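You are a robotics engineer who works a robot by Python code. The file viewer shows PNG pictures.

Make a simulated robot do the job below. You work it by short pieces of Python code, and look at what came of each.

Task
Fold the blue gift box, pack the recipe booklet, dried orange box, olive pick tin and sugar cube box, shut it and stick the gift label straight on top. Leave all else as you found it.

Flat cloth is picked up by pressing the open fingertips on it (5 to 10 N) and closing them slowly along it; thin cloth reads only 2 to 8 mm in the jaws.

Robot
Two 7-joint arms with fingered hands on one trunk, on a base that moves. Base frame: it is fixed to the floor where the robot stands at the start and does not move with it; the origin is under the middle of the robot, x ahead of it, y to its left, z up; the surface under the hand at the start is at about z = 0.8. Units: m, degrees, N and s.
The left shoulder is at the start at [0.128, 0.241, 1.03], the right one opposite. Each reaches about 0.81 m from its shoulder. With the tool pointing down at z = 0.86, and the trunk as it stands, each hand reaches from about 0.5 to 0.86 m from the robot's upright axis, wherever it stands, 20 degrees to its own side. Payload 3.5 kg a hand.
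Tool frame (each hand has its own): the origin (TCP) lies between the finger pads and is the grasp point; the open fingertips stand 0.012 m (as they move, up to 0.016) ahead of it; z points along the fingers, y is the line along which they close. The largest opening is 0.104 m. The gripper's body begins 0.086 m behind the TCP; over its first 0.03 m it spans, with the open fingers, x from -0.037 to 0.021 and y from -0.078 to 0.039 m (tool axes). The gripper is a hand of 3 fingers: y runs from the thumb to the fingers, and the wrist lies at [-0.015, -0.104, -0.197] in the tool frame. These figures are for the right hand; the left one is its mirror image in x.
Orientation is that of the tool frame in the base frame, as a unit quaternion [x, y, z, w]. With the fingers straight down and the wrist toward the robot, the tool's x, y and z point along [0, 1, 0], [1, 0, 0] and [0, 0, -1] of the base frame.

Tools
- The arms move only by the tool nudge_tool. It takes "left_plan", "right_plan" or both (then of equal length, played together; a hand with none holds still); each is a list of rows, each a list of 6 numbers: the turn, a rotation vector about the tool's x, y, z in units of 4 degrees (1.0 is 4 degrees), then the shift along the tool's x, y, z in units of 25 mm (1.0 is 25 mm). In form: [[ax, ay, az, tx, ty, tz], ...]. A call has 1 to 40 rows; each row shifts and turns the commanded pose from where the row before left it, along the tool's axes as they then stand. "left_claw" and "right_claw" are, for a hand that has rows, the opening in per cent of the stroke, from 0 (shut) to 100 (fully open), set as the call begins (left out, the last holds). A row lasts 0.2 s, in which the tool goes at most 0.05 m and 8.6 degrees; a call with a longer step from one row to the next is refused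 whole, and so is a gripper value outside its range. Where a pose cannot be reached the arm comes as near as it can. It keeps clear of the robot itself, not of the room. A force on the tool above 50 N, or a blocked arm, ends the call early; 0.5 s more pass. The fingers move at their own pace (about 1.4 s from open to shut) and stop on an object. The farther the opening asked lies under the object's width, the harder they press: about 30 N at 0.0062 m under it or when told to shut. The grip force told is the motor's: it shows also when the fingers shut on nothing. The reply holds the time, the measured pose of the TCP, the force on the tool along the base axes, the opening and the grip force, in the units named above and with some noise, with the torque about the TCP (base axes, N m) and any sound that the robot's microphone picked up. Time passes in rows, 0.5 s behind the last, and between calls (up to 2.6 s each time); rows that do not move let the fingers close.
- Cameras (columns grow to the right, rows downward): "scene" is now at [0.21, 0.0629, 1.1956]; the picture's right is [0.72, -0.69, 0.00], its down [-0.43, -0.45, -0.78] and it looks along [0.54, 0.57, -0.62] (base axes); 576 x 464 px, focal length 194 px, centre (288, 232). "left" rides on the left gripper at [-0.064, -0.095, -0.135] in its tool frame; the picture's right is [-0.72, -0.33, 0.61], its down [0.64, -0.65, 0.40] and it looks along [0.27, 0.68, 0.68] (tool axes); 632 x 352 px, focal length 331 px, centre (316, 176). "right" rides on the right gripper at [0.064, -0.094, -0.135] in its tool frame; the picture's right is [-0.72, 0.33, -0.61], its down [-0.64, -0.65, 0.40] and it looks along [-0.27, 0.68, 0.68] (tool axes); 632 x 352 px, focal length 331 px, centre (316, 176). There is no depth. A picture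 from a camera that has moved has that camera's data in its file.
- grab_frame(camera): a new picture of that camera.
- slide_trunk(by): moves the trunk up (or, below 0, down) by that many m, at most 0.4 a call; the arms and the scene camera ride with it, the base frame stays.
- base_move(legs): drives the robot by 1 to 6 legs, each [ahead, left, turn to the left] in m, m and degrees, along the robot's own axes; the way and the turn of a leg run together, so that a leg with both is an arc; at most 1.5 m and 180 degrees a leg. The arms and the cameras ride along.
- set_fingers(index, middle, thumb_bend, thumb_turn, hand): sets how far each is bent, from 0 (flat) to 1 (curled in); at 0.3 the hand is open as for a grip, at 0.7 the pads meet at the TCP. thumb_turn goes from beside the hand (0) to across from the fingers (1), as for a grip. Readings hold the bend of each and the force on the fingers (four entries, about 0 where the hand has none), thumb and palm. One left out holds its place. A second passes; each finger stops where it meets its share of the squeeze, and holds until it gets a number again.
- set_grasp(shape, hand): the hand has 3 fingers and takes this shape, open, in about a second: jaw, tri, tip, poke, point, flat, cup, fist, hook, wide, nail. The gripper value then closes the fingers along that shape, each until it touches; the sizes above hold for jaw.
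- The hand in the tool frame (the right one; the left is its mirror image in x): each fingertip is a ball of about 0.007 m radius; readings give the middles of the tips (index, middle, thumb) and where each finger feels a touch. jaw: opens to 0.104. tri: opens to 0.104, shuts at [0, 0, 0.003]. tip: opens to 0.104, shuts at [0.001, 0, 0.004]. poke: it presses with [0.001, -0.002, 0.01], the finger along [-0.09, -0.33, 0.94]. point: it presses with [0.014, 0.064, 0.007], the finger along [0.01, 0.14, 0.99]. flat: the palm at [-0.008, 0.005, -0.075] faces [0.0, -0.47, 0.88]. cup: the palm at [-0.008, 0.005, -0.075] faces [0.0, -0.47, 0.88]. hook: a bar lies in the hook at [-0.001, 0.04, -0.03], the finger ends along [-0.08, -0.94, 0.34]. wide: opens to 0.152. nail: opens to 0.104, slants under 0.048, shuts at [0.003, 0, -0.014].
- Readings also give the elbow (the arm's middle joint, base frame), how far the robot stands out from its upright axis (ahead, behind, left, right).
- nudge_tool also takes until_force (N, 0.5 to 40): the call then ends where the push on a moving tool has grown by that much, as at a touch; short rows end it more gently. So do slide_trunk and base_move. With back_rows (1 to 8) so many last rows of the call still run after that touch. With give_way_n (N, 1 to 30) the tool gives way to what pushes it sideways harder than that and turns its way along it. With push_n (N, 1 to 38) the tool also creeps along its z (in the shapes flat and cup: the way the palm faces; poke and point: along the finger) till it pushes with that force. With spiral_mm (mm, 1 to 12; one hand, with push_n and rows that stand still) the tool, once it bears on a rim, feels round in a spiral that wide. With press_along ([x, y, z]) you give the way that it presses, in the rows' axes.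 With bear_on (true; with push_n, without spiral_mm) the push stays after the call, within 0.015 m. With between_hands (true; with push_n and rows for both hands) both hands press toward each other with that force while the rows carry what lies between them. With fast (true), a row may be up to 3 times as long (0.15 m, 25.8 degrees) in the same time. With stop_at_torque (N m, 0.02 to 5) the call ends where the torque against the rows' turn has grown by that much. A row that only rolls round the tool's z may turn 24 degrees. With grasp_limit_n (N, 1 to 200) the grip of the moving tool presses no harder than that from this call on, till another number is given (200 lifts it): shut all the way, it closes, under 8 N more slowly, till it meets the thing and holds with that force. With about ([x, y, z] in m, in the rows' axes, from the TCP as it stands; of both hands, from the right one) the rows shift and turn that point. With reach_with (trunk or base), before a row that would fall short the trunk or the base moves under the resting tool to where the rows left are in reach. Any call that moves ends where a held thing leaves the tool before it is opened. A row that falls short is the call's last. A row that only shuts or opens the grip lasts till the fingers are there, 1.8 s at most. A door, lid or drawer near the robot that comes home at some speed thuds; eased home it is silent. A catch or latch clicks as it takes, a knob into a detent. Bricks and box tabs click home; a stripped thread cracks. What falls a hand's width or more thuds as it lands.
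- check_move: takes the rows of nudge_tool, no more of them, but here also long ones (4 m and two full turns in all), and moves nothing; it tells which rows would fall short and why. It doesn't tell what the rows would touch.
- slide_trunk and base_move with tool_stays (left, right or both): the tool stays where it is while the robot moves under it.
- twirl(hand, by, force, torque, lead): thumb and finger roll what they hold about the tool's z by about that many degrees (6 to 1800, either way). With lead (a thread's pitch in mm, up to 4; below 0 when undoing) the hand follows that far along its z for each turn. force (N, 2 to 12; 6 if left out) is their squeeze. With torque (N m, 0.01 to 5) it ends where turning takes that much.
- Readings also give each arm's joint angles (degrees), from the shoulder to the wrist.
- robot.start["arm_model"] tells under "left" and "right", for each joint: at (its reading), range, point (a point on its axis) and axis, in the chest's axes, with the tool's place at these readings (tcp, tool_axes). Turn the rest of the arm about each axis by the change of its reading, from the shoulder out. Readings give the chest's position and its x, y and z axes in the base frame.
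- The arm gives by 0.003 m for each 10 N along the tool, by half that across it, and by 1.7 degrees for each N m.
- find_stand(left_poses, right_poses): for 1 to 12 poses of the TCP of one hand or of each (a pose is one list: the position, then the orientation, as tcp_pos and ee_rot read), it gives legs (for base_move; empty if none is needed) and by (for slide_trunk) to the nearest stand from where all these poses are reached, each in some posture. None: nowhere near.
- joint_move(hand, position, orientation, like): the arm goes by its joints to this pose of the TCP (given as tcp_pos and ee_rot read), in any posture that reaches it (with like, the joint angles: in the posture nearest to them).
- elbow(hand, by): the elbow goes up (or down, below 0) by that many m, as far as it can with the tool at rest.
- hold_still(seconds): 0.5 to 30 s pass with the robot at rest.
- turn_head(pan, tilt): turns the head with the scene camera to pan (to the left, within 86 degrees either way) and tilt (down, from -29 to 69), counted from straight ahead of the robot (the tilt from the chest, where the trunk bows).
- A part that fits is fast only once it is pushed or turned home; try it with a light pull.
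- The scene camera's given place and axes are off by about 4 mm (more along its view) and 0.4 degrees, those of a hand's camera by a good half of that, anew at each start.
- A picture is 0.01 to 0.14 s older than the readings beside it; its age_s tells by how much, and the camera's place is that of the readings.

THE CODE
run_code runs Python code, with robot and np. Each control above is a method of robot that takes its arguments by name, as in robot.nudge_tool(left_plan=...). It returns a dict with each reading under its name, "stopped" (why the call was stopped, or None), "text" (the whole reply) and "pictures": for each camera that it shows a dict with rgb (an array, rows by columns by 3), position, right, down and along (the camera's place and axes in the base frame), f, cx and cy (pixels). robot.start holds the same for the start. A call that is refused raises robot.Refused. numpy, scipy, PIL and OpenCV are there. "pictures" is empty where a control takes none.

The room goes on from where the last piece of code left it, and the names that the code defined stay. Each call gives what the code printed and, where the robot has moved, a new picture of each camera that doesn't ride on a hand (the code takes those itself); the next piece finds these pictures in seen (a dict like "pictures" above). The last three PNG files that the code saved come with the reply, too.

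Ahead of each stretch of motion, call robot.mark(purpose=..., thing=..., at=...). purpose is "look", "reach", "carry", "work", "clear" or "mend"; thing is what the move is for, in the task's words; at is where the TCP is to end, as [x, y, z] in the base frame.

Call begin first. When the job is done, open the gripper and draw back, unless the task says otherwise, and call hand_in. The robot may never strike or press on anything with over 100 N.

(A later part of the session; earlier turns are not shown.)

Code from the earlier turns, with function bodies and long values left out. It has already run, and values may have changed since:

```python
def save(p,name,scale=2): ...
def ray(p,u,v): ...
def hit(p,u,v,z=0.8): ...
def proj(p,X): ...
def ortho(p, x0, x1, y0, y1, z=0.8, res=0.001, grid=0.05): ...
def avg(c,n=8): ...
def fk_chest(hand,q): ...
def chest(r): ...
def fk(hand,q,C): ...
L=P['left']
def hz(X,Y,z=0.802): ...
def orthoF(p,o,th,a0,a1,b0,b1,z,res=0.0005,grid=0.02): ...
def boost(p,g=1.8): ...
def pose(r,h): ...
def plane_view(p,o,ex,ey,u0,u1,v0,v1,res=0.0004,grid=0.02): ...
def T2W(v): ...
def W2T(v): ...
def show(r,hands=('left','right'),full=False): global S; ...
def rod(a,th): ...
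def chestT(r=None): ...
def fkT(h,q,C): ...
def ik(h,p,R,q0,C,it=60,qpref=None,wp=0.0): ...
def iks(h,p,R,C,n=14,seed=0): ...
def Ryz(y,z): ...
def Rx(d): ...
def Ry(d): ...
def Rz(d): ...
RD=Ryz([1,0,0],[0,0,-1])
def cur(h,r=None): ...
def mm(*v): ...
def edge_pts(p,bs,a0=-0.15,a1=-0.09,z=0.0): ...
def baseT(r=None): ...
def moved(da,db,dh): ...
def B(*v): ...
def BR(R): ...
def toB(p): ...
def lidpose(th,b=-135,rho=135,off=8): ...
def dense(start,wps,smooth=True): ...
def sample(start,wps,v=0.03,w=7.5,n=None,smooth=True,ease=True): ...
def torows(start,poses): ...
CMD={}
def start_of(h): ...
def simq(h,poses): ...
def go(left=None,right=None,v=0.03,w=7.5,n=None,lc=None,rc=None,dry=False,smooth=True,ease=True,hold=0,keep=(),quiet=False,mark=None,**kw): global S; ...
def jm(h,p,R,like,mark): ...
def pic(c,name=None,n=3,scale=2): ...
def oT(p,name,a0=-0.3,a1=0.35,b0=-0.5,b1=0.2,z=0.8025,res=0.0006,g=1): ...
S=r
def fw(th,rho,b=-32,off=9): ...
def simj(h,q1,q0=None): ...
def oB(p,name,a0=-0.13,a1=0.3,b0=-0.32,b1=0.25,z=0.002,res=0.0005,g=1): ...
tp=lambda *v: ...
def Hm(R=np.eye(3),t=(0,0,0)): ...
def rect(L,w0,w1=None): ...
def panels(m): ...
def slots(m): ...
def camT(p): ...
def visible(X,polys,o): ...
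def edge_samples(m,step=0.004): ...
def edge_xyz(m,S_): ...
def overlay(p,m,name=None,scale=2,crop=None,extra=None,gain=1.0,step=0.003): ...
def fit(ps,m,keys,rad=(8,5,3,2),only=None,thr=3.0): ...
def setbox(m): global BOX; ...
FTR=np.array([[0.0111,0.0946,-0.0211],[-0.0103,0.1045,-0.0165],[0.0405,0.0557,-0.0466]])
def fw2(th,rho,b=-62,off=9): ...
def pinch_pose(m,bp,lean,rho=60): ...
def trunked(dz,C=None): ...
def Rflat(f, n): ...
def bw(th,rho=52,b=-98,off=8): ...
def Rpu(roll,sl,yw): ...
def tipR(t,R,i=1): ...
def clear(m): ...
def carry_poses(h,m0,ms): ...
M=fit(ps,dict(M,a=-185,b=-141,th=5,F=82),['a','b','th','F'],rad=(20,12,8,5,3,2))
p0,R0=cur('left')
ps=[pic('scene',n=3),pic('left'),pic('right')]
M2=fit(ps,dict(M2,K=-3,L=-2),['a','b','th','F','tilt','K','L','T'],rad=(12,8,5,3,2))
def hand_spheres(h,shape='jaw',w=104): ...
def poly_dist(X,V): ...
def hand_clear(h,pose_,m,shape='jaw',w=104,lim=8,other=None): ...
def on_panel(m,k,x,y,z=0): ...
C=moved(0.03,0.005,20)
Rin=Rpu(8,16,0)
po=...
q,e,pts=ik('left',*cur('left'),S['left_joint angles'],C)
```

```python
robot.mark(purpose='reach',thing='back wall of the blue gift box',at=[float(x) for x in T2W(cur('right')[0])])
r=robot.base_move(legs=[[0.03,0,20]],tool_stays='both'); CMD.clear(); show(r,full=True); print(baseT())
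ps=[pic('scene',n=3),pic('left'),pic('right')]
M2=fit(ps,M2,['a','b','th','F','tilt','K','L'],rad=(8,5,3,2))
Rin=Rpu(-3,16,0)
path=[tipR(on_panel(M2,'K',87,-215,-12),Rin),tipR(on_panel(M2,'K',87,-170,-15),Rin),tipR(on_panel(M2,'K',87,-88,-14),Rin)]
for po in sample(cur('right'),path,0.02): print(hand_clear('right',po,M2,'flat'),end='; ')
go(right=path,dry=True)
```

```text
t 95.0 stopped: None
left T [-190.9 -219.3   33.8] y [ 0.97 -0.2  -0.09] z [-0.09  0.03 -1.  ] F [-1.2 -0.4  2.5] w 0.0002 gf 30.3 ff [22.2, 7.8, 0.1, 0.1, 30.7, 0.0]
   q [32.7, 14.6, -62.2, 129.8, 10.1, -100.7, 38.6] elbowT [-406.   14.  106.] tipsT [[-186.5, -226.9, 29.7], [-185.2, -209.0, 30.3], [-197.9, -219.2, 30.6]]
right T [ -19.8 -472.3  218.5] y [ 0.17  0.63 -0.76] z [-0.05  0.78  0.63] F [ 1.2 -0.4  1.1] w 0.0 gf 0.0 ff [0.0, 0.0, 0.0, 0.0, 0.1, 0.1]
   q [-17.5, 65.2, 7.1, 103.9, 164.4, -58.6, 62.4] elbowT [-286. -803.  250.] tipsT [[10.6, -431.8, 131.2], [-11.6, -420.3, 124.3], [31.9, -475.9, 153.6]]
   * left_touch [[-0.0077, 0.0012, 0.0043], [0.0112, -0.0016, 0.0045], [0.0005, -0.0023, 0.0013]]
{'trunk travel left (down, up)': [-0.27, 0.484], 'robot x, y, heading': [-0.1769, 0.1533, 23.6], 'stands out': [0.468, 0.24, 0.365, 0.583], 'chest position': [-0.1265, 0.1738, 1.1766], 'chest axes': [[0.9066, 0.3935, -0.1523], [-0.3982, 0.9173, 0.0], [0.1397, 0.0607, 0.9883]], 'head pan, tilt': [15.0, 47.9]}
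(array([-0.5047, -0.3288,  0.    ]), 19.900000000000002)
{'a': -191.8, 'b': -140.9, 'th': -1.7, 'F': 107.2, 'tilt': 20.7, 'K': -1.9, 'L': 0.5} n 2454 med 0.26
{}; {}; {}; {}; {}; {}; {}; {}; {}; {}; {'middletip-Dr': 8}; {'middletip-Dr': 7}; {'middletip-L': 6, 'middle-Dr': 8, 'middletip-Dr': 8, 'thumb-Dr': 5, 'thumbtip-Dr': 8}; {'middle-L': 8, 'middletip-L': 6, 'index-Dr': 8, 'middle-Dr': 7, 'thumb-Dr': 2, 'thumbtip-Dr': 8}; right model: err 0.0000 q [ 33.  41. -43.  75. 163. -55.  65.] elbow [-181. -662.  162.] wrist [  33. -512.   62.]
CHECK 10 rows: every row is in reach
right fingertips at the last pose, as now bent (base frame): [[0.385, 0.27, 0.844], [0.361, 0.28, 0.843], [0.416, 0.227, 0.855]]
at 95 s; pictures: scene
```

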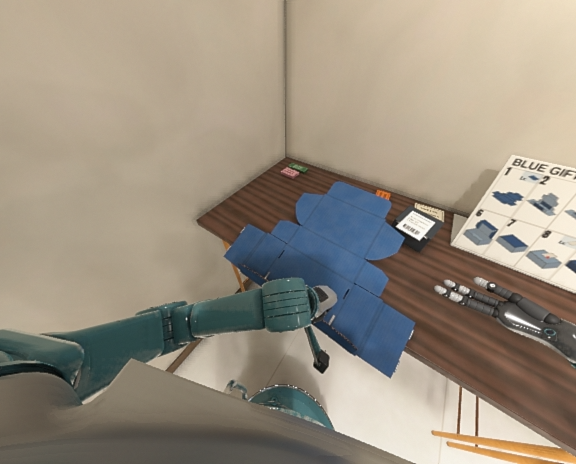

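```python
r=go(right=path,v=0.025,mark=('reach','back wall of the blue gift box'))
print(r['right_fingertips'])
ps=[pic('scene',n=3),pic('left'),pic('right')]
M2=fit(ps,M2,['a','b','th','F','tilt','K','L'],rad=(8,5,3,2))
SC=(200,160,480,400)
overlay(ps[0],M2,'s.png',5,SC); overlay(ps[2],M2,'r.png',gain=1.2); print(hand_clear('right',cur('right'),M2,'flat',lim=15))
```

```text
t 97.8 stopped: None
right T [  55.2 -299.5  131.2] y [-0.02  0.72 -0.7 ] z [0.05 0.7  0.72] F [-0.9 -1.1  0.3] w 0.0 gf 0.0 ff [0.0, 0.0, 0.0, 0.0, 0.4, 0.0]
   q [23.8, 27.8, -17.4, 74.6, 134.3, -62.9, 80.6] elbowT [-217. -625.  120.] tipsT [[64.4, -247.4, 45.3], [40.7, -236.7, 44.6], [94.6, -293.3, 57.1]]
   * left_touch [[-0.0073, 0.0024, 0.0036], [0.0106, -0.0003, 0.0043], [-0.0001, -0.0017, 0.0021]]
   * right_touch [None, None, [0.0292, 0.022, -0.0572]]
   * right joints allow a turn about the tool's z of [50.0, -70.0]
[[0.0124, 0.097, -0.0249], [-0.0114, 0.1056, -0.0191], [0.0428, 0.0552, -0.047]]
{'a': -192.4, 'b': -138.7, 'th': -2.0, 'F': 107.1, 'tilt': 20.3, 'K': 2.2, 'L': -4.0} n 2257 med 0.27
{'middle-K': 14, 'middletip-K': 13, 'indextip-L': 15, 'middle-L': 12, 'middletip-L': 10, 'index-Dr': 11, 'middle-Dr': 11, 'middletip-Dr': 13, 'thumb-Dr': 5, 'thumbtip-Dr': 11, 'middle-EKr': 13, 'palm-EKr': 14}
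at 98 s; pictures: scene, s.png, r.png
```

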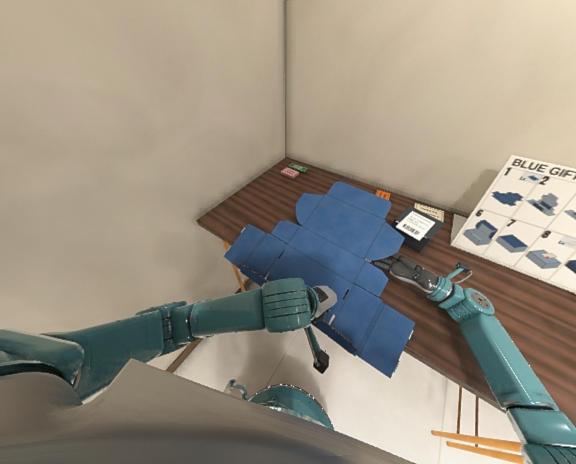

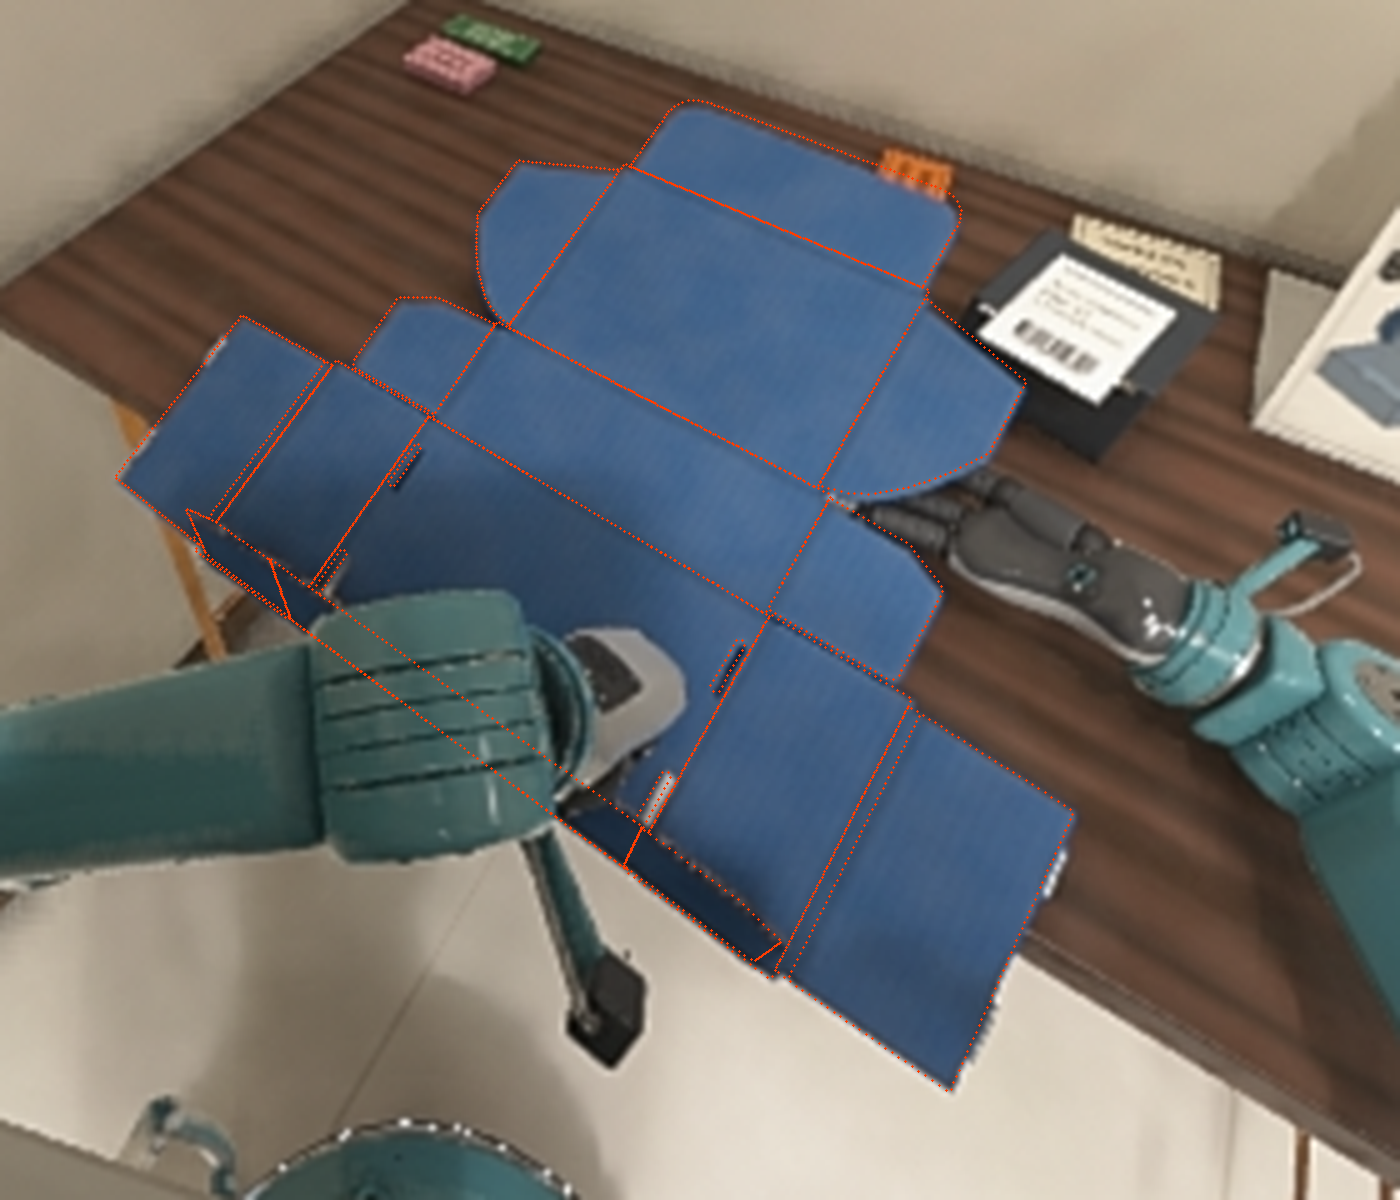

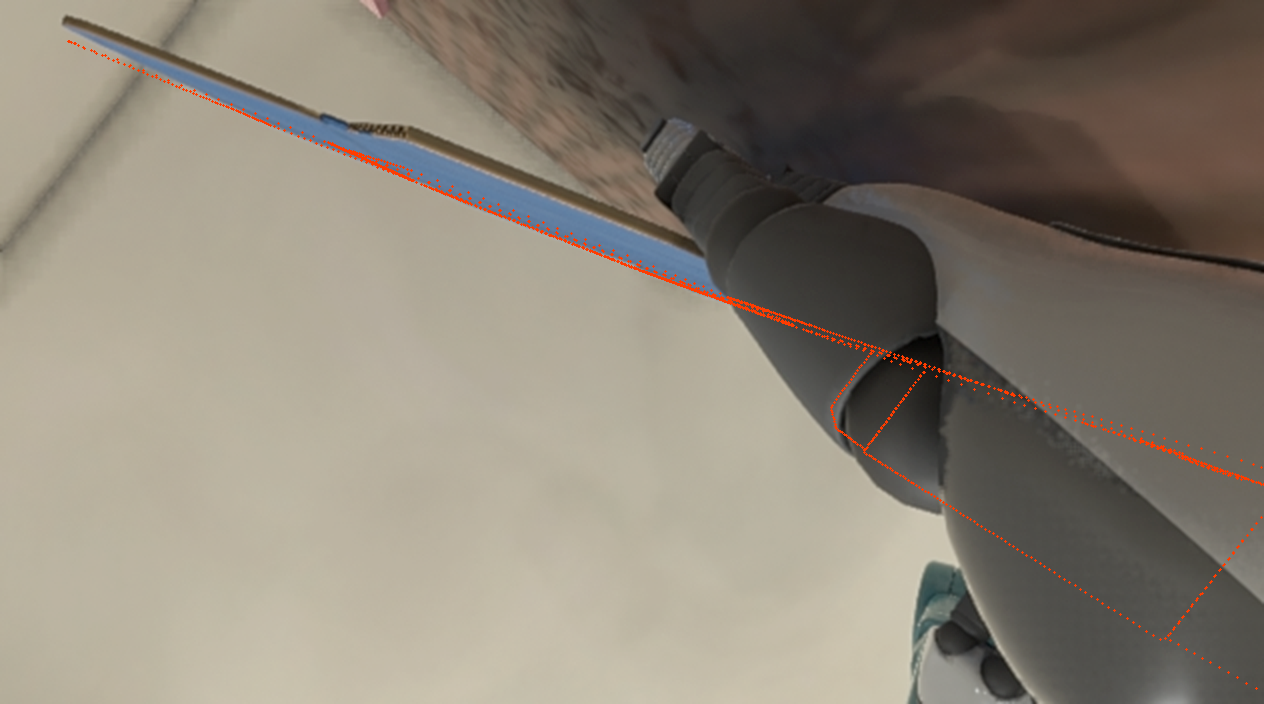

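```python
def tri(obs):
    A=np.zeros((3,3)); b=np.zeros(3)
    for p,u,v in obs:
        d=ray(p,u,v); N=np.eye(3)-np.outer(d,d); A+=N; b+=N@p['position']
    X=np.linalg.solve(A,b); return np.round(W2T(X)*1000,1),[round(float(np.linalg.norm(proj(p,X)-[u,v])),1) for p,u,v in obs]
R0c=dict(position=np.array([0.3395,0.1374,1.2317]),right=np.array([0.3257,-0.7202,0.6126]),down=np.array([-0.654,-0.6395,-0.4042]),along=np.array([0.6829,-0.269,-0.6793]),f=330.8,cx=316.,cy=176.)
S0c=robot.start['pictures']['scene']; L0c=L
print('label')
for a,b,c in zip([(181,291),(291,401),(437,296),(351,204)],[(667,503),(716,542),(782,501),(730,466)],[None,(1078,47),None,None]):
    o=[(R0c,a[0]/2,a[1]/2),(S0c,b[0]/2,b[1]/2)]
    print(tri(o))
print('label corner left cam',tri([(R0c,181/2,291/2),(L0c,1078/2,47/2)]))
print('orange top')
for a,b in zip([(203,66),(268,13),(334,63),(271,116)],[(783,146),(729,121),(771,67),(833,91)]): print(a,b)
for a,b in [((203,66),(729,121)),((268,13),(771,67)),((334,63),(833,91)),((271,116),(783,146))]:
    for bb in [(783,146),(729,121),(771,67),(833,91)]:
        t=tri([(R0c,a[0]/2,a[1]/2),(L0c,bb[0]/2,bb[1]/2)])
        if max(t[1])<4: print(a,bb,t)
```

```text
label
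(array([ 195.4, -295.1,   67.7]), [2.4, 0.9])
(array([ 172.8, -369.9,   75.8]), [0.6, 0.3])
(array([ 290.7, -397.4,   69.7]), [0.1, 0.1])
(array([ 306.1, -322. ,   73.3]), [1.0, 0.5])
label corner left cam (array([ 192.6, -294.3,   74.4]), [1.4, 1.4])
orange top
(203, 66) (783, 146)
(268, 13) (729, 121)
(334, 63) (771, 67)
(271, 116) (833, 91)
(203, 66) (783, 146) (array([ 375.1, -179.9,   13. ]), [1.0, 0.8])
(203, 66) (833, 91) (array([ 312.4, -213.4,   77.1]), [3.6, 3.1])
(268, 13) (729, 121) (array([ 460.5, -169.9,    9.5]), [0.5, 0.4])
(268, 13) (771, 67) (array([ 381.9, -206. ,   78. ]), [3.5, 3.0])
(334, 63) (729, 121) (array([ 576.1, -188.2,  -83.8]), [3.4, 2.9])
(334, 63) (771, 67) (array([ 461.2, -227.2,   14.9]), [0.4, 0.4])
(271, 116) (833, 91) (array([ 370.4, -233.7,   20.6]), [0.9, 0.8])
at 98 s; pictures: none, as the robot has not moved
```

```python
pl,Rl=cur('left'); pr,Rr=cur('right')
r=go(left=[(pl+mm(19,3,17),Rz(2)@Ry(-7)@Rl)],right=[(pr+mm(32,3,-4),Rr)],v=0.006,w=2,mark=('carry','blue gift box','left'))
ps=[pic('scene',n=3),pic('left'),pic('right')]
M2=fit(ps,dict(M2,a=-160,piv=43,tilt=16,K=0,L=0,F=95),['a','b','th','F','tilt','K','Dr'],rad=(14,8,5,3,2))
overlay(ps[0],M2,'s.png',5,SC); overlay(ps[2],M2,'r.png',gain=1.2);
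```

```text
t 99.7 stopped: None
left T [-170.7 -217.1   51.3] y [ 0.99 -0.17  0.03] z [ 0.04  0.03 -1.  ] F [-0.4 -0.3 -0.1] w 0.0002 gf 30.2 ff [20.0, 8.4, 0.1, 0.0, 28.6, 0.1]
   q [33.4, 14.8, -63.1, 131.3, 4.0, -98.7, 39.8] elbowT [-404.   14.  107.] tipsT [[-165.3, -222.9, 48.2], [-164.3, -207.6, 48.2], [-176.3, -216.2, 48.4]]
right T [  86.8 -298.   126.6] y [-0.02  0.72 -0.7 ] z [0.05 0.7  0.72] F [-0.7 -0.5 -0.9] w 0.0 gf 0.0 ff [0.0, 0.0, 0.1, 0.0, 0.5, 0.0]
   q [31.0, 25.4, -18.2, 63.3, 133.9, -67.6, 78.7] elbowT [-188. -603.  128.] tipsT [[96.1, -245.9, 40.7], [72.4, -235.3, 40.0], [124.7, -289.6, 51.1]]
   * left_touch [[-0.0063, 0.0019, 0.0041], [0.01, -0.0003, 0.004], [0.0005, -0.0017, 0.0028]]
   * right_touch [None, None, [0.0302, 0.0272, -0.0542]]
   * left joints allow a turn about the tool's z of [250.0, -20.0]
   * right joints allow a turn about the tool's z of [30.0, -120.0]
{'a': -165.1, 'b': -138.7, 'th': -0.5, 'F': 98.5, 'tilt': 14.3, 'K': 0.0, 'Dr': 10.8} n 2442 med 0.26
at 100 s; pictures: scene, s.png, r.png
```

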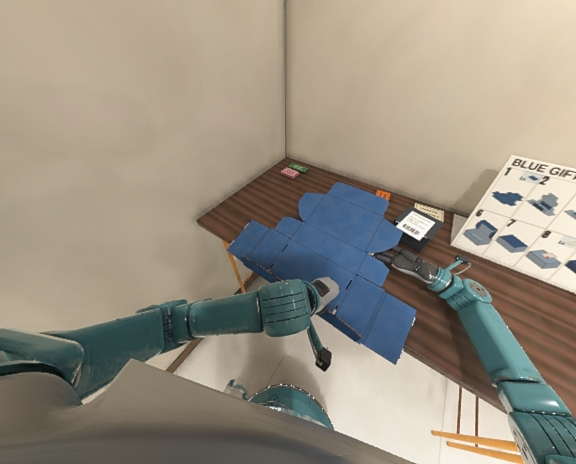

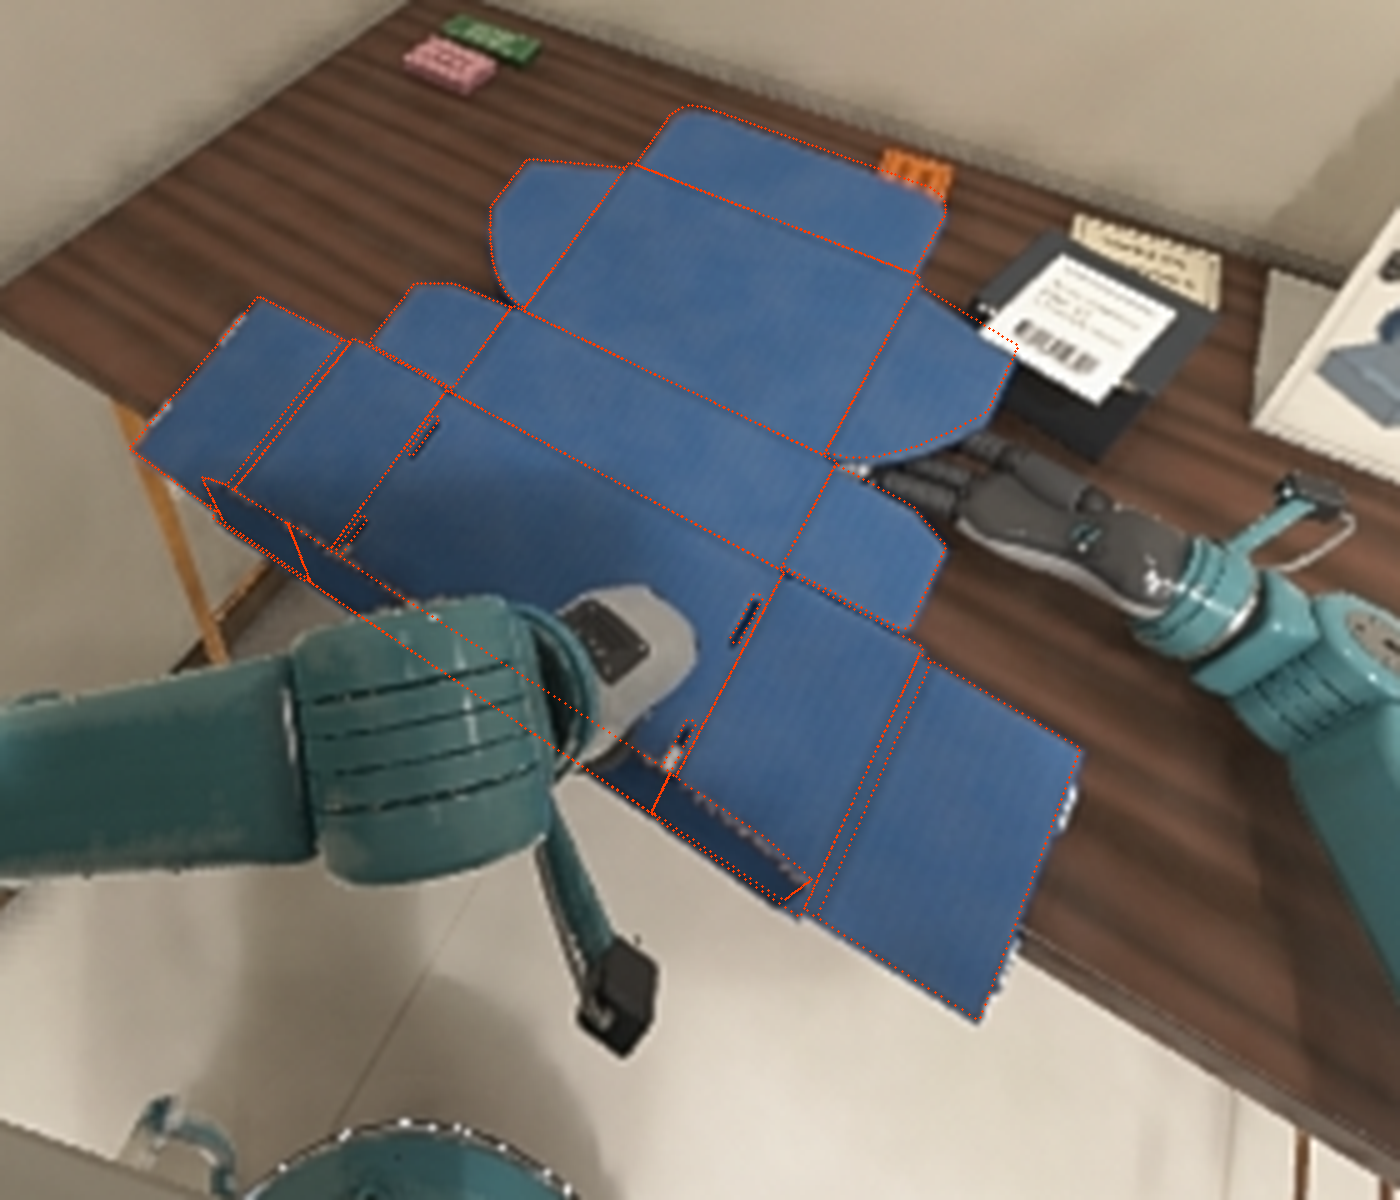

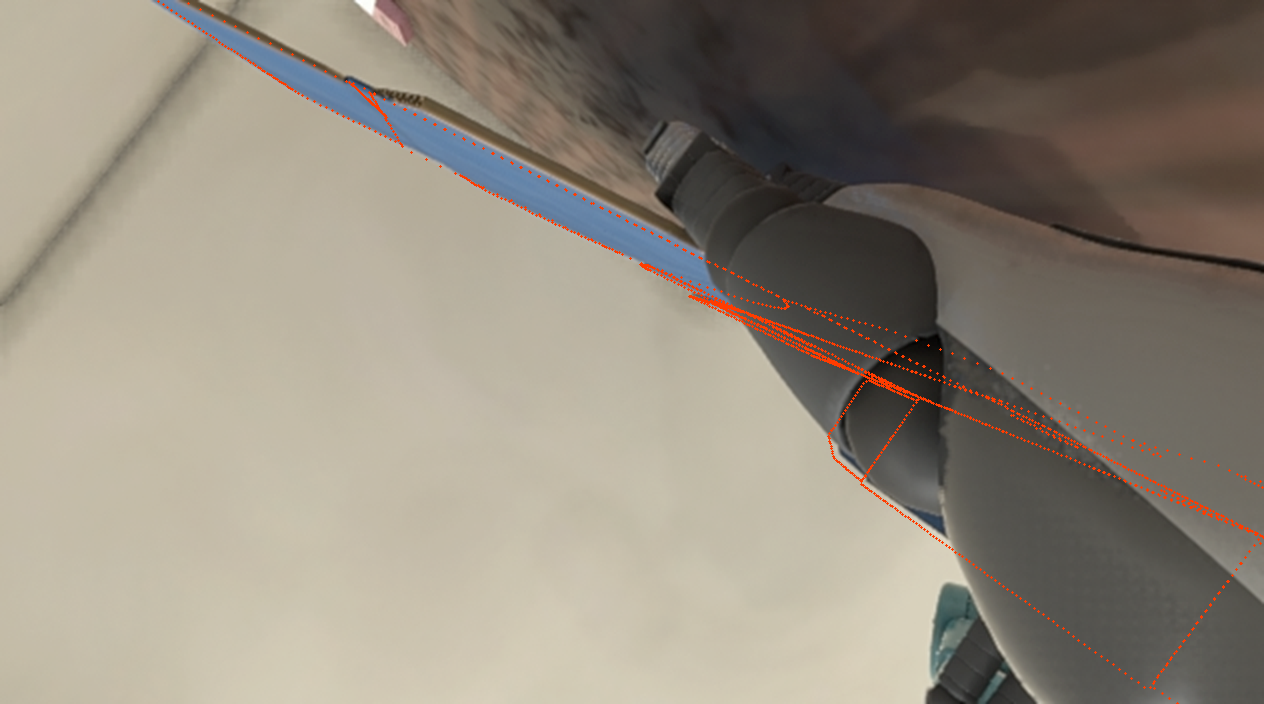

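```python
Mh=dict(a=-165,b=-139,th=-0.3,F=78); setbox(Mh)
FTL=FTR*[-1,1,1]
for a,b,sl,yaw in [(90,45,22,-90),(90,60,25,-90),(88,70,25,-90),(92,70,28,-95),(95,75,25,-82),(88,80,30,-90)]:
    R=BR(Rz(yaw)@Ry(sl-28)@RD); po=(B(a,b,3)-R@FTL[1],R)
    print(a,b,sl,yaw,hand_clear('left',po,dict(Mh,K=140,L=3),'flat',lim=6),np.round(ik('left',*po,[30,50,-20,90,80,-50,-60],chestT())[2][[3,5]]*1000).tolist())
def bw(th,rho=90,b=-90,off=8):
    k=[15,45,90,140]; roll=np.interp(th,k,[-8,18,62,110]); sl=np.interp(th,k,[11,8,8,8]); yw=np.interp(th,k,[0,0,-3,-3])
    R=BR(Rpu(roll,sl,yw)); t=np.radians(th); tip=B(154+rho*np.cos(t)+off*np.sin(t),b,1+rho*np.sin(t)-off*np.cos(t)); return tip-R@FTR[1],R
for th in [30,45,60,90,120,140]: print(th,hand_clear('right',bw(th),dict(Mh,K=th),'flat',lim=12))
go(right=[bw(t) for t in [35,50,70,90,110,125,140]],dry=True)
```

```text
90 45 22 -90 {'indextip-base': -3, 'middle-base': 5, 'middletip-base': -6, 'middle-K': -8, 'palm-K': 3, 'middle-L': -8, 'index-Dl': 3, 'middle-Dl': -10, 'palm-Dl': -12, 'thumb-Dl': -3, 'middle-EKl': -4, 'palm-EKl': 1, 'indextip-table': -1, 'middletip-table': -4} [[-344.0, 101.0, 201.0], [-69.0, 132.0, 162.0]]
90 60 25 -90 {'indextip-base': -2, 'middle-base': 5, 'middletip-base': -6, 'middle-K': -8, 'middle-L': -4, 'index-Dl': 0, 'middle-Dl': -8, 'palm-Dl': -11, 'thumb-Dl': -1, 'middle-EKl': -6, 'palm-EKl': 6, 'indextip-table': 0, 'middletip-table': -4} [[-345.0, 106.0, 207.0], [-69.0, 139.0, 174.0]]
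88 70 25 -90 {'indextip-base': -2, 'middle-base': 5, 'middletip-base': -6, 'middle-K': -2, 'middle-L': 2, 'index-Dl': 1, 'middle-Dl': -6, 'palm-Dl': -7, 'thumb-Dl': 4, 'middle-EKl': -4, 'indextip-table': 0, 'middletip-table': -4} [[-346.0, 109.0, 209.0], [-71.0, 149.0, 174.0]]
92 70 28 -95 {'indextip-base': -1, 'middle-base': 6, 'middletip-base': -6, 'middle-K': -9, 'middle-L': -1, 'index-Dl': -8, 'middle-Dl': -2, 'palm-Dl': -9, 'thumb-Dl': 1, 'middle-EKl': -8, 'indextip-table': 1, 'middletip-table': -4} [[-323.0, 98.0, 221.0], [-49.0, 138.0, 185.0]]
95 75 25 -82 {'indextip-base': -2, 'middle-base': 5, 'middletip-base': -6, 'middle-K': 0, 'middle-L': 5, 'index-Dl': 3, 'middle-Dl': -5, 'palm-Dl': -8, 'thumb-Dl': 5, 'middle-EKl': -3, 'indextip-table': 0, 'middletip-table': -4} [[-371.0, 121.0, 199.0], [-94.0, 152.0, 174.0]]
88 80 30 -90 {'indextip-base': -1, 'middle-base': 6, 'middletip-base': -6, 'middle-K': -1, 'middle-L': 4, 'index-Dl': -4, 'middle-Dl': -6, 'palm-Dl': -10, 'thumb-Dl': 1, 'middle-EKl': -3, 'indextip-table': 1, 'middletip-table': -4} [[-348.0, 116.0, 214.0], [-71.0, 143.0, 192.0]]
30 {'middle-K': 7, 'middletip-K': 6, 'index-L': 10, 'indextip-L': 7, 'middle-L': 3, 'middletip-L': 0, 'index-Dr': 9, 'indextip-Dr': 8, 'middle-Dr': 4, 'middletip-Dr': 4, 'thumb-Dr': 8, 'thumbtip-Dr': 12, 'middle-EKr': 8, 'middletip-EKr': 12, 'palm-EKr': 12, 'ring-table': 6, 'wrist-table': -23}
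45 {'middle-K': 7, 'middletip-K': 6, 'index-L': 12, 'indextip-L': 8, 'middle-L': 4, 'middletip-L': 0, 'index-Dr': 11, 'indextip-Dr': 10, 'middle-Dr': 4, 'middletip-Dr': 4, 'middle-EKr': 9, 'wrist-table': -8}
60 {'middle-K': 8, 'middletip-K': 6, 'indextip-L': 8, 'middle-L': 4, 'middletip-L': 0, 'indextip-Dr': 11, 'middle-Dr': 5, 'middletip-Dr': 5, 'middle-EKr': 11}
90 {'middle-K': 9, 'middletip-K': 6, 'indextip-L': 10, 'middle-L': 6, 'middletip-L': 0, 'middle-Dr': 6, 'middletip-Dr': 6}
120 {'middle-K': 9, 'middletip-K': 6, 'indextip-L': 11, 'middle-L': 7, 'middletip-L': 0, 'middle-Dr': 7, 'middletip-Dr': 7}
140 {'middle-K': 9, 'middletip-K': 6, 'indextip-L': 11, 'middle-L': 7, 'middletip-L': 0, 'middle-Dr': 8, 'middletip-Dr': 8}
right model: err 0.0000 q [ 19.  32. -19.  95. 107. -80.  -8.] elbow [-233. -651.  124.] wrist [  -4. -491.  119.]
CHECK 17 rows: every row is in reach
right fingertips at the last pose, as now bent (base frame): [[0.242, 0.273, 0.89], [0.248, 0.281, 0.867], [0.238, 0.23, 0.924]]
at 100 s; pictures: scene
```

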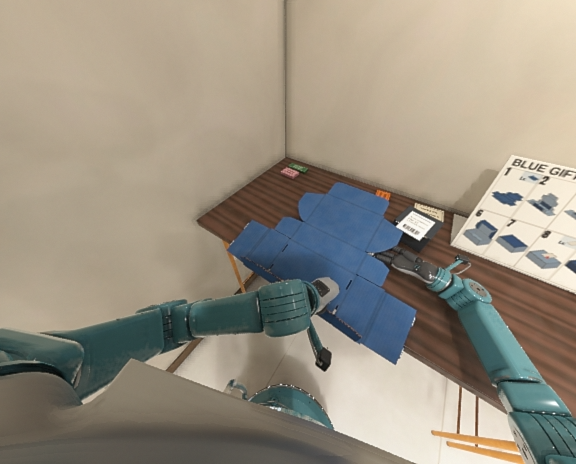

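```python
RHL=BR(Rz(-84)@Ry(24-28)@Rx(0)@RD); RHL=Ry(8)@RHL
hold=lambda z,a=90,b=86:(B(a,b,z)-RHL@FTL[1],RHL)
for K in (130,135,140): print(K,hand_clear('left',hold(0),dict(Mh,K=K,L=2),'flat',lim=6))
def bw(th,rho=90,b=-88,off=8):
    k=[15,45,90,140]; roll=np.interp(th,k,[-12,14,62,110]); yw=np.interp(th,k,[0,0,-3,-3])
    t=np.radians(th); tip=B(154+rho*np.cos(t)+off*np.sin(t),b,1+rho*np.sin(t)-off*np.cos(t))
    for sl in np.arange(7,30,0.5):
        R=BR(Rpu(roll,sl,yw)); p=tip-R@FTR[1]
        if (p+R@mm(-15,-104,-197))[2]>0.056: break
    return p,R
for th in [35,45,60]: print(th,np.round((bw(th)[0]+bw(th)[1]@FTR[1])*1000),hand_clear('right',bw(th),dict(Mh,K=th),'flat',lim=12))
pl,Rl=cur('left')
r=robot.mark(purpose='clear',thing='front wall of the blue gift box',at=[float(x) for x in T2W(pl+mm(0,0,60))])
r=robot.nudge_tool(left_plan=[[0]*6]*2,left_claw=55,grasp_limit_n=200); S=r
Lw=[(pl+mm(0,5,55),Rl),(B(70,90,135),Rz(-55)@RD),(hold(0)[0]+mm(0,0,115),RHL)]
go(left=Lw,dry=True)
r=go(left=Lw,v=0.035,mark=('reach','blue gift box'))
r=robot.set_grasp(shape='flat',hand='left'); show(r)
ps=[pic('scene',n=3),pic('left'),pic('right')]
M2=fit(ps,dict(M2,piv=48,F=80,Dr=3),['a','b','th','F','tilt','K'],rad=(14,8,5,3,2))
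overlay(ps[0],M2,'s.png',5,SC); overlay(ps[1],M2,'l.png',gain=1.2);
```

```text
130 {'indextip-base': -2, 'middle-base': 2, 'middletip-base': -7, 'middle-EKl': 3, 'palm-EKl': -2, 'indextip-table': 0, 'middle-table': 4, 'middletip-table': -7}
135 {'indextip-base': -2, 'middle-base': 2, 'middletip-base': -7, 'middle-EKl': -2, 'palm-EKl': -2, 'indextip-table': 0, 'middle-table': 4, 'middletip-table': -7}
140 {'indextip-base': -2, 'middle-base': 2, 'middletip-base': -7, 'index-Dl': 4, 'middle-Dl': 6, 'palm-Dl': 1, 'middle-EKl': -6, 'palm-EKl': 2, 'indextip-table': 0, 'middle-table': 4, 'middletip-table': -7}
35 [  67. -228.   47.] {'middle-K': 6, 'middletip-K': 6, 'index-L': 9, 'indextip-L': 8, 'middle-L': 2, 'middletip-L': 0, 'index-Dr': 6, 'indextip-Dr': 9, 'middle-Dr': 2, 'middletip-Dr': 3, 'thumb-Dr': 3, 'thumbtip-Dr': 10, 'middle-EKr': 7, 'palm-EKr': 12, 'wrist-table': 11}
45 [  58. -228.   60.] {'middle-K': 7, 'middletip-K': 6, 'index-L': 11, 'indextip-L': 9, 'middle-L': 3, 'middletip-L': 0, 'index-Dr': 11, 'indextip-Dr': 10, 'middle-Dr': 3, 'middletip-Dr': 4, 'thumb-Dr': 10, 'middle-EKr': 8, 'wrist-table': 10}
60 [  40. -228.   76.] {'middle-K': 8, 'middletip-K': 6, 'indextip-L': 9, 'middle-L': 4, 'middletip-L': 0, 'indextip-Dr': 12, 'middle-Dr': 5, 'middletip-Dr': 5, 'middle-EKr': 10, 'wrist-table': 9}
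left model: err 0.0000 q [  63.   30.  -36.   66.   89. -105.  -74.] elbow [-342.  127.  236.] wrist [-68. 167. 283.]
CHECK 14 rows: every row is in reach
left fingertips at the last pose, as now bent (base frame): [[0.204, 0.519, 0.895], [0.221, 0.522, 0.893], [0.198, 0.591, 0.891]]
t 105.2 stopped: None
left T [-98.4  47.1  97.3] y [ 0.1  -0.99  0.06] z [-0.13 -0.07 -0.99] F [ 0.1  0.5 -1. ] w 0.0556 gf 0.0 ff [0.1, 0.1, 0.1, 0.0, 0.0, 0.0]
   q [63.8, 30.1, -37.2, 65.5, 90.7, -104.9, -74.7] elbowT [-342.  127.  237.] tipsT [[-101.5, 10.8, 96.1], [-84.4, 13.1, 93.8], [-102.2, 83.1, 92.2]]
   * right_touch [None, None, [0.0354, 0.0426, -0.0469]]
   * left joints allow a turn about the tool's z of [90.0, -240.0]
t 106.1 stopped: None
left T [-98.5  47.2  97.5] y [ 0.11 -0.99  0.06] z [-0.13 -0.07 -0.99] F [-0.7 -0.9 -0.3] w 0.0961 gf 0.0 ff [0.0, 0.0, 0.0, 0.0, 0.1, 0.1]
   q [63.7, 30.2, -37.2, 65.8, 90.6, -104.8, -74.4] elbowT [-341.  128.  238.] tipsT [[-96.7, -44.6, 124.0], [-74.5, -53.6, 118.9], [-131.3, -8.6, 152.5]]
right T [  86.8 -298.   126.4] y [-0.02  0.72 -0.7 ] z [0.05 0.7  0.72] F [-0.2 -0.4  0.3] w 0.0 gf 0.1 ff [0.0, 0.0, 0.0, 0.0, 0.4, 0.0]
   q [30.9, 25.6, -18.1, 63.6, 133.9, -67.5, 78.9] elbowT [-189. -604.  129.] tipsT [[96.1, -245.9, 40.5], [72.4, -235.3, 39.8], [121.8, -290.2, 51.3]]
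   * right_touch [None, None, [0.0363, 0.0434, -0.0463]]
{'a': -165.3, 'b': -139.7, 'th': 1.7, 'F': 82.5, 'tilt': 15.2, 'K': -3.8} n 2312 med 0.27
at 106 s; pictures: scene, s.png, l.png
```

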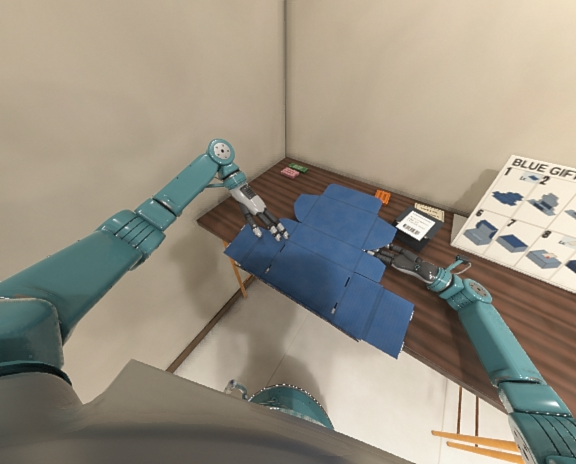

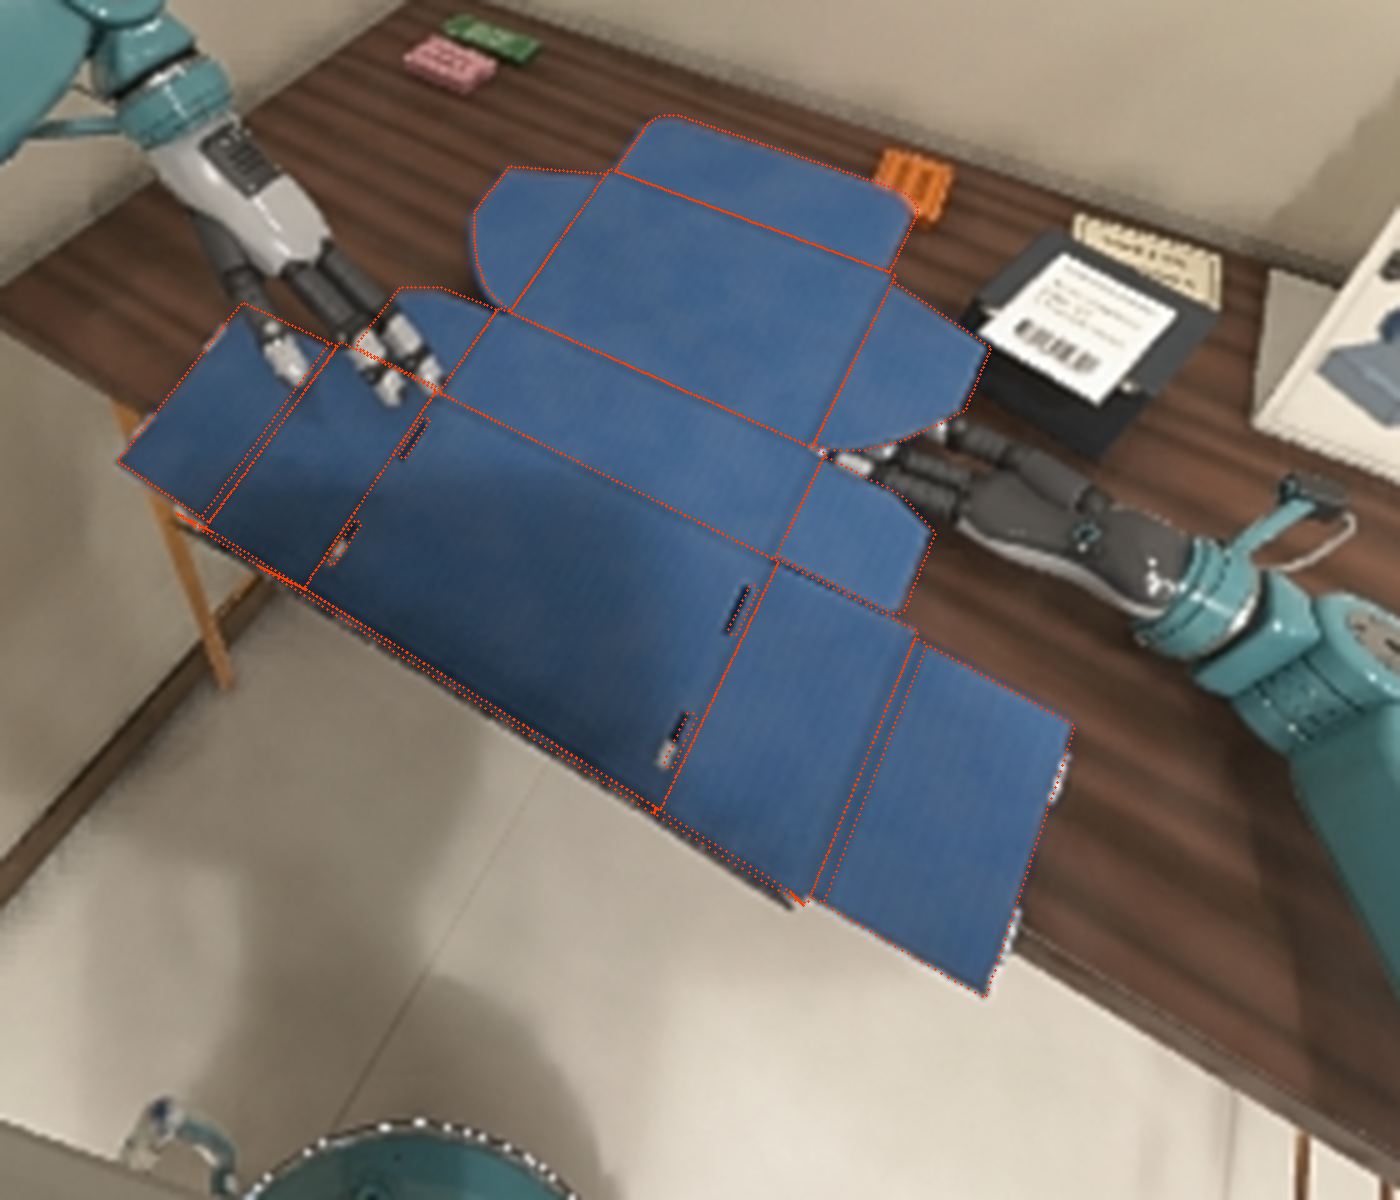

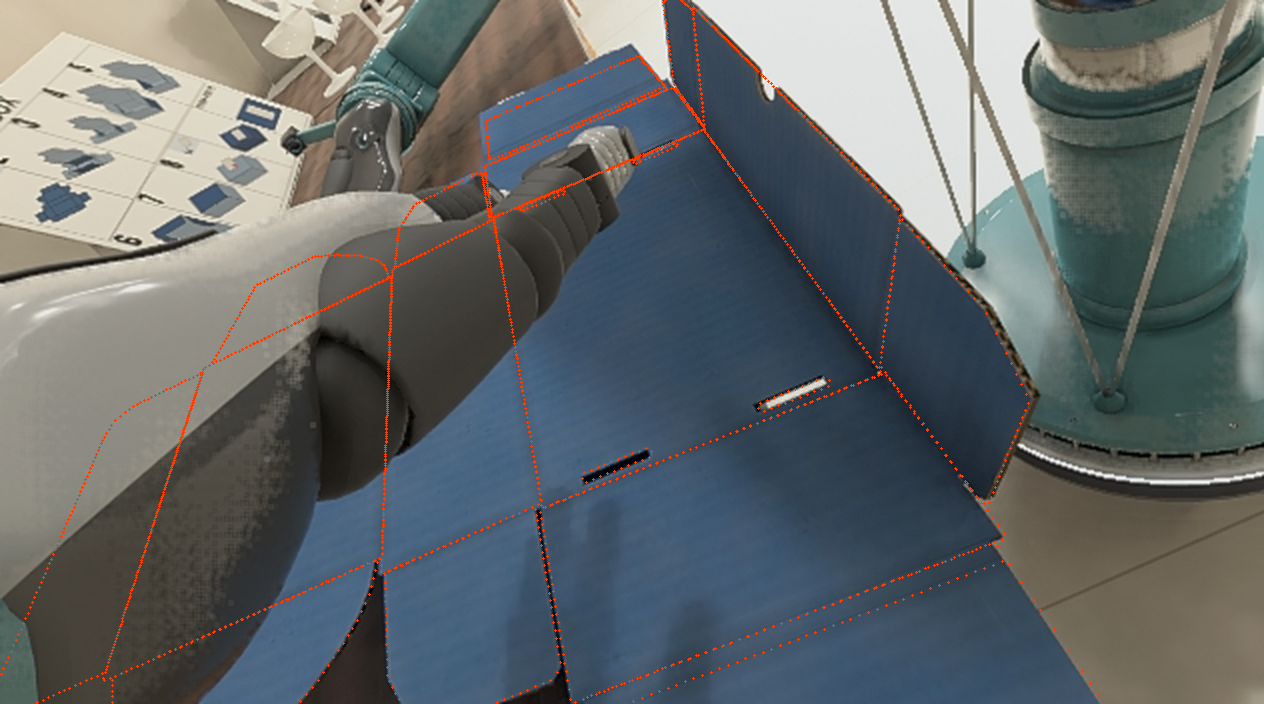

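```python
Mh=dict(a=-165.3,b=-139.7,th=1.7,F=80); setbox(Mh)
RHL=Ry(8)@BR(Rz(-85)@Ry(24-28)@RD)
r=go(left=[hold(40,91),hold(11,91)],v=0.022,keep=('left',),mark=('work','blue gift box'))
po=bw(38,96,-86)
print(np.round((po[0]+po[1]@FTR[1])*1000))
r=go(right=[po],v=0.008,w=3,keep=('right',),mark=('work','back wall of the blue gift box'))
show(r,('left',))
ps=[pic('scene',n=3),pic('left'),pic('right')]
M2=fit(ps,dict(M2,tilt=12,K=3),['a','b','th','F','tilt','K'],rad=(14,8,5,3,2))
overlay(ps[0],M2,'s.png',5,SC); overlay(ps[2],M2,'r.png',gain=1.2);
```

```text
t 107.8 stopped: None
left T [-101.4   51.    -8.8] y [ 0.13 -0.99  0.06] z [-0.13 -0.08 -0.99] F [ 0.2 -0.1  1.4] w 0.0 gf 0.1 ff [0.0, 1.6, 0.0, 0.1, 0.1, 0.0]
   q [57.4, 26.7, -39.2, 53.9, 85.1, -95.9, -87.4] elbowT [-343.  108.  207.] tipsT [[-97.3, -43.7, 22.6], [-74.6, -52.8, 18.0], [-129.2, -6.1, 46.8]]
   * left_touch [None, [0.0114, 0.1083, -0.0169], None]
   * right_touch [None, [-0.0132, 0.1007, -0.0159], [0.0317, 0.0447, -0.0458]]
   * left joints allow a turn about the tool's z of [30.0, -160.0]
[  72. -219.   55.]
t 109.5 stopped: None
right T [  74.5 -286.6  136.9] y [ 0.04  0.76 -0.65] z [-0.15  0.65  0.75] F [ 1.1 -2.4 -1.3] w 0.0 gf 0.2 ff [0.0, 0.9, 0.0, 0.0, 1.3, 0.1]
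   q [36.5, 22.0, -18.3, 54.7, 132.9, -77.4, 67.1] elbowT [-172. -578.  136.] tipsT [[94.7, -228.6, 56.9], [70.8, -219.6, 51.2], [119.8, -270.2, 69.0]]
   * left_touch [None, [0.0127, 0.1071, -0.0149], None]
   * right_touch [None, [-0.012, 0.1026, -0.0147], [0.0352, 0.0395, -0.0494]]
   * right joints allow a turn about the tool's z of [20.0, -100.0]
t 109.5 stopped: None
left T [-101.4   51.4   -6.7] y [ 0.13 -0.99  0.07] z [-0.13 -0.08 -0.99] F [-0.2  1.9  5.2] w 0.0 gf 0.0 ff [0.0, 5.4, 0.0, 0.1, 0.0, 0.0]
   q [57.4, 26.8, -38.9, 53.8, 85.7, -96.1, -87.7] elbowT [-343.  108.  207.] tipsT [[-97.3, -43.0, 25.4], [-74.8, -51.7, 19.5], [-127.4, -5.7, 49.1]]
   * left_touch [None, [0.0127, 0.1071, -0.0149], None]
   * right_touch [None, [-0.012, 0.1026, -0.0147], [0.0352, 0.0395, -0.0494]]
   * right joints allow a turn about the tool's z of [20.0, -100.0]
{'a': -166.4, 'b': -140.6, 'th': 3.9, 'F': 86.7, 'tilt': 18.5, 'K': -3.5} n 2047 med 0.26
at 110 s; pictures: scene, s.png, r.png
```

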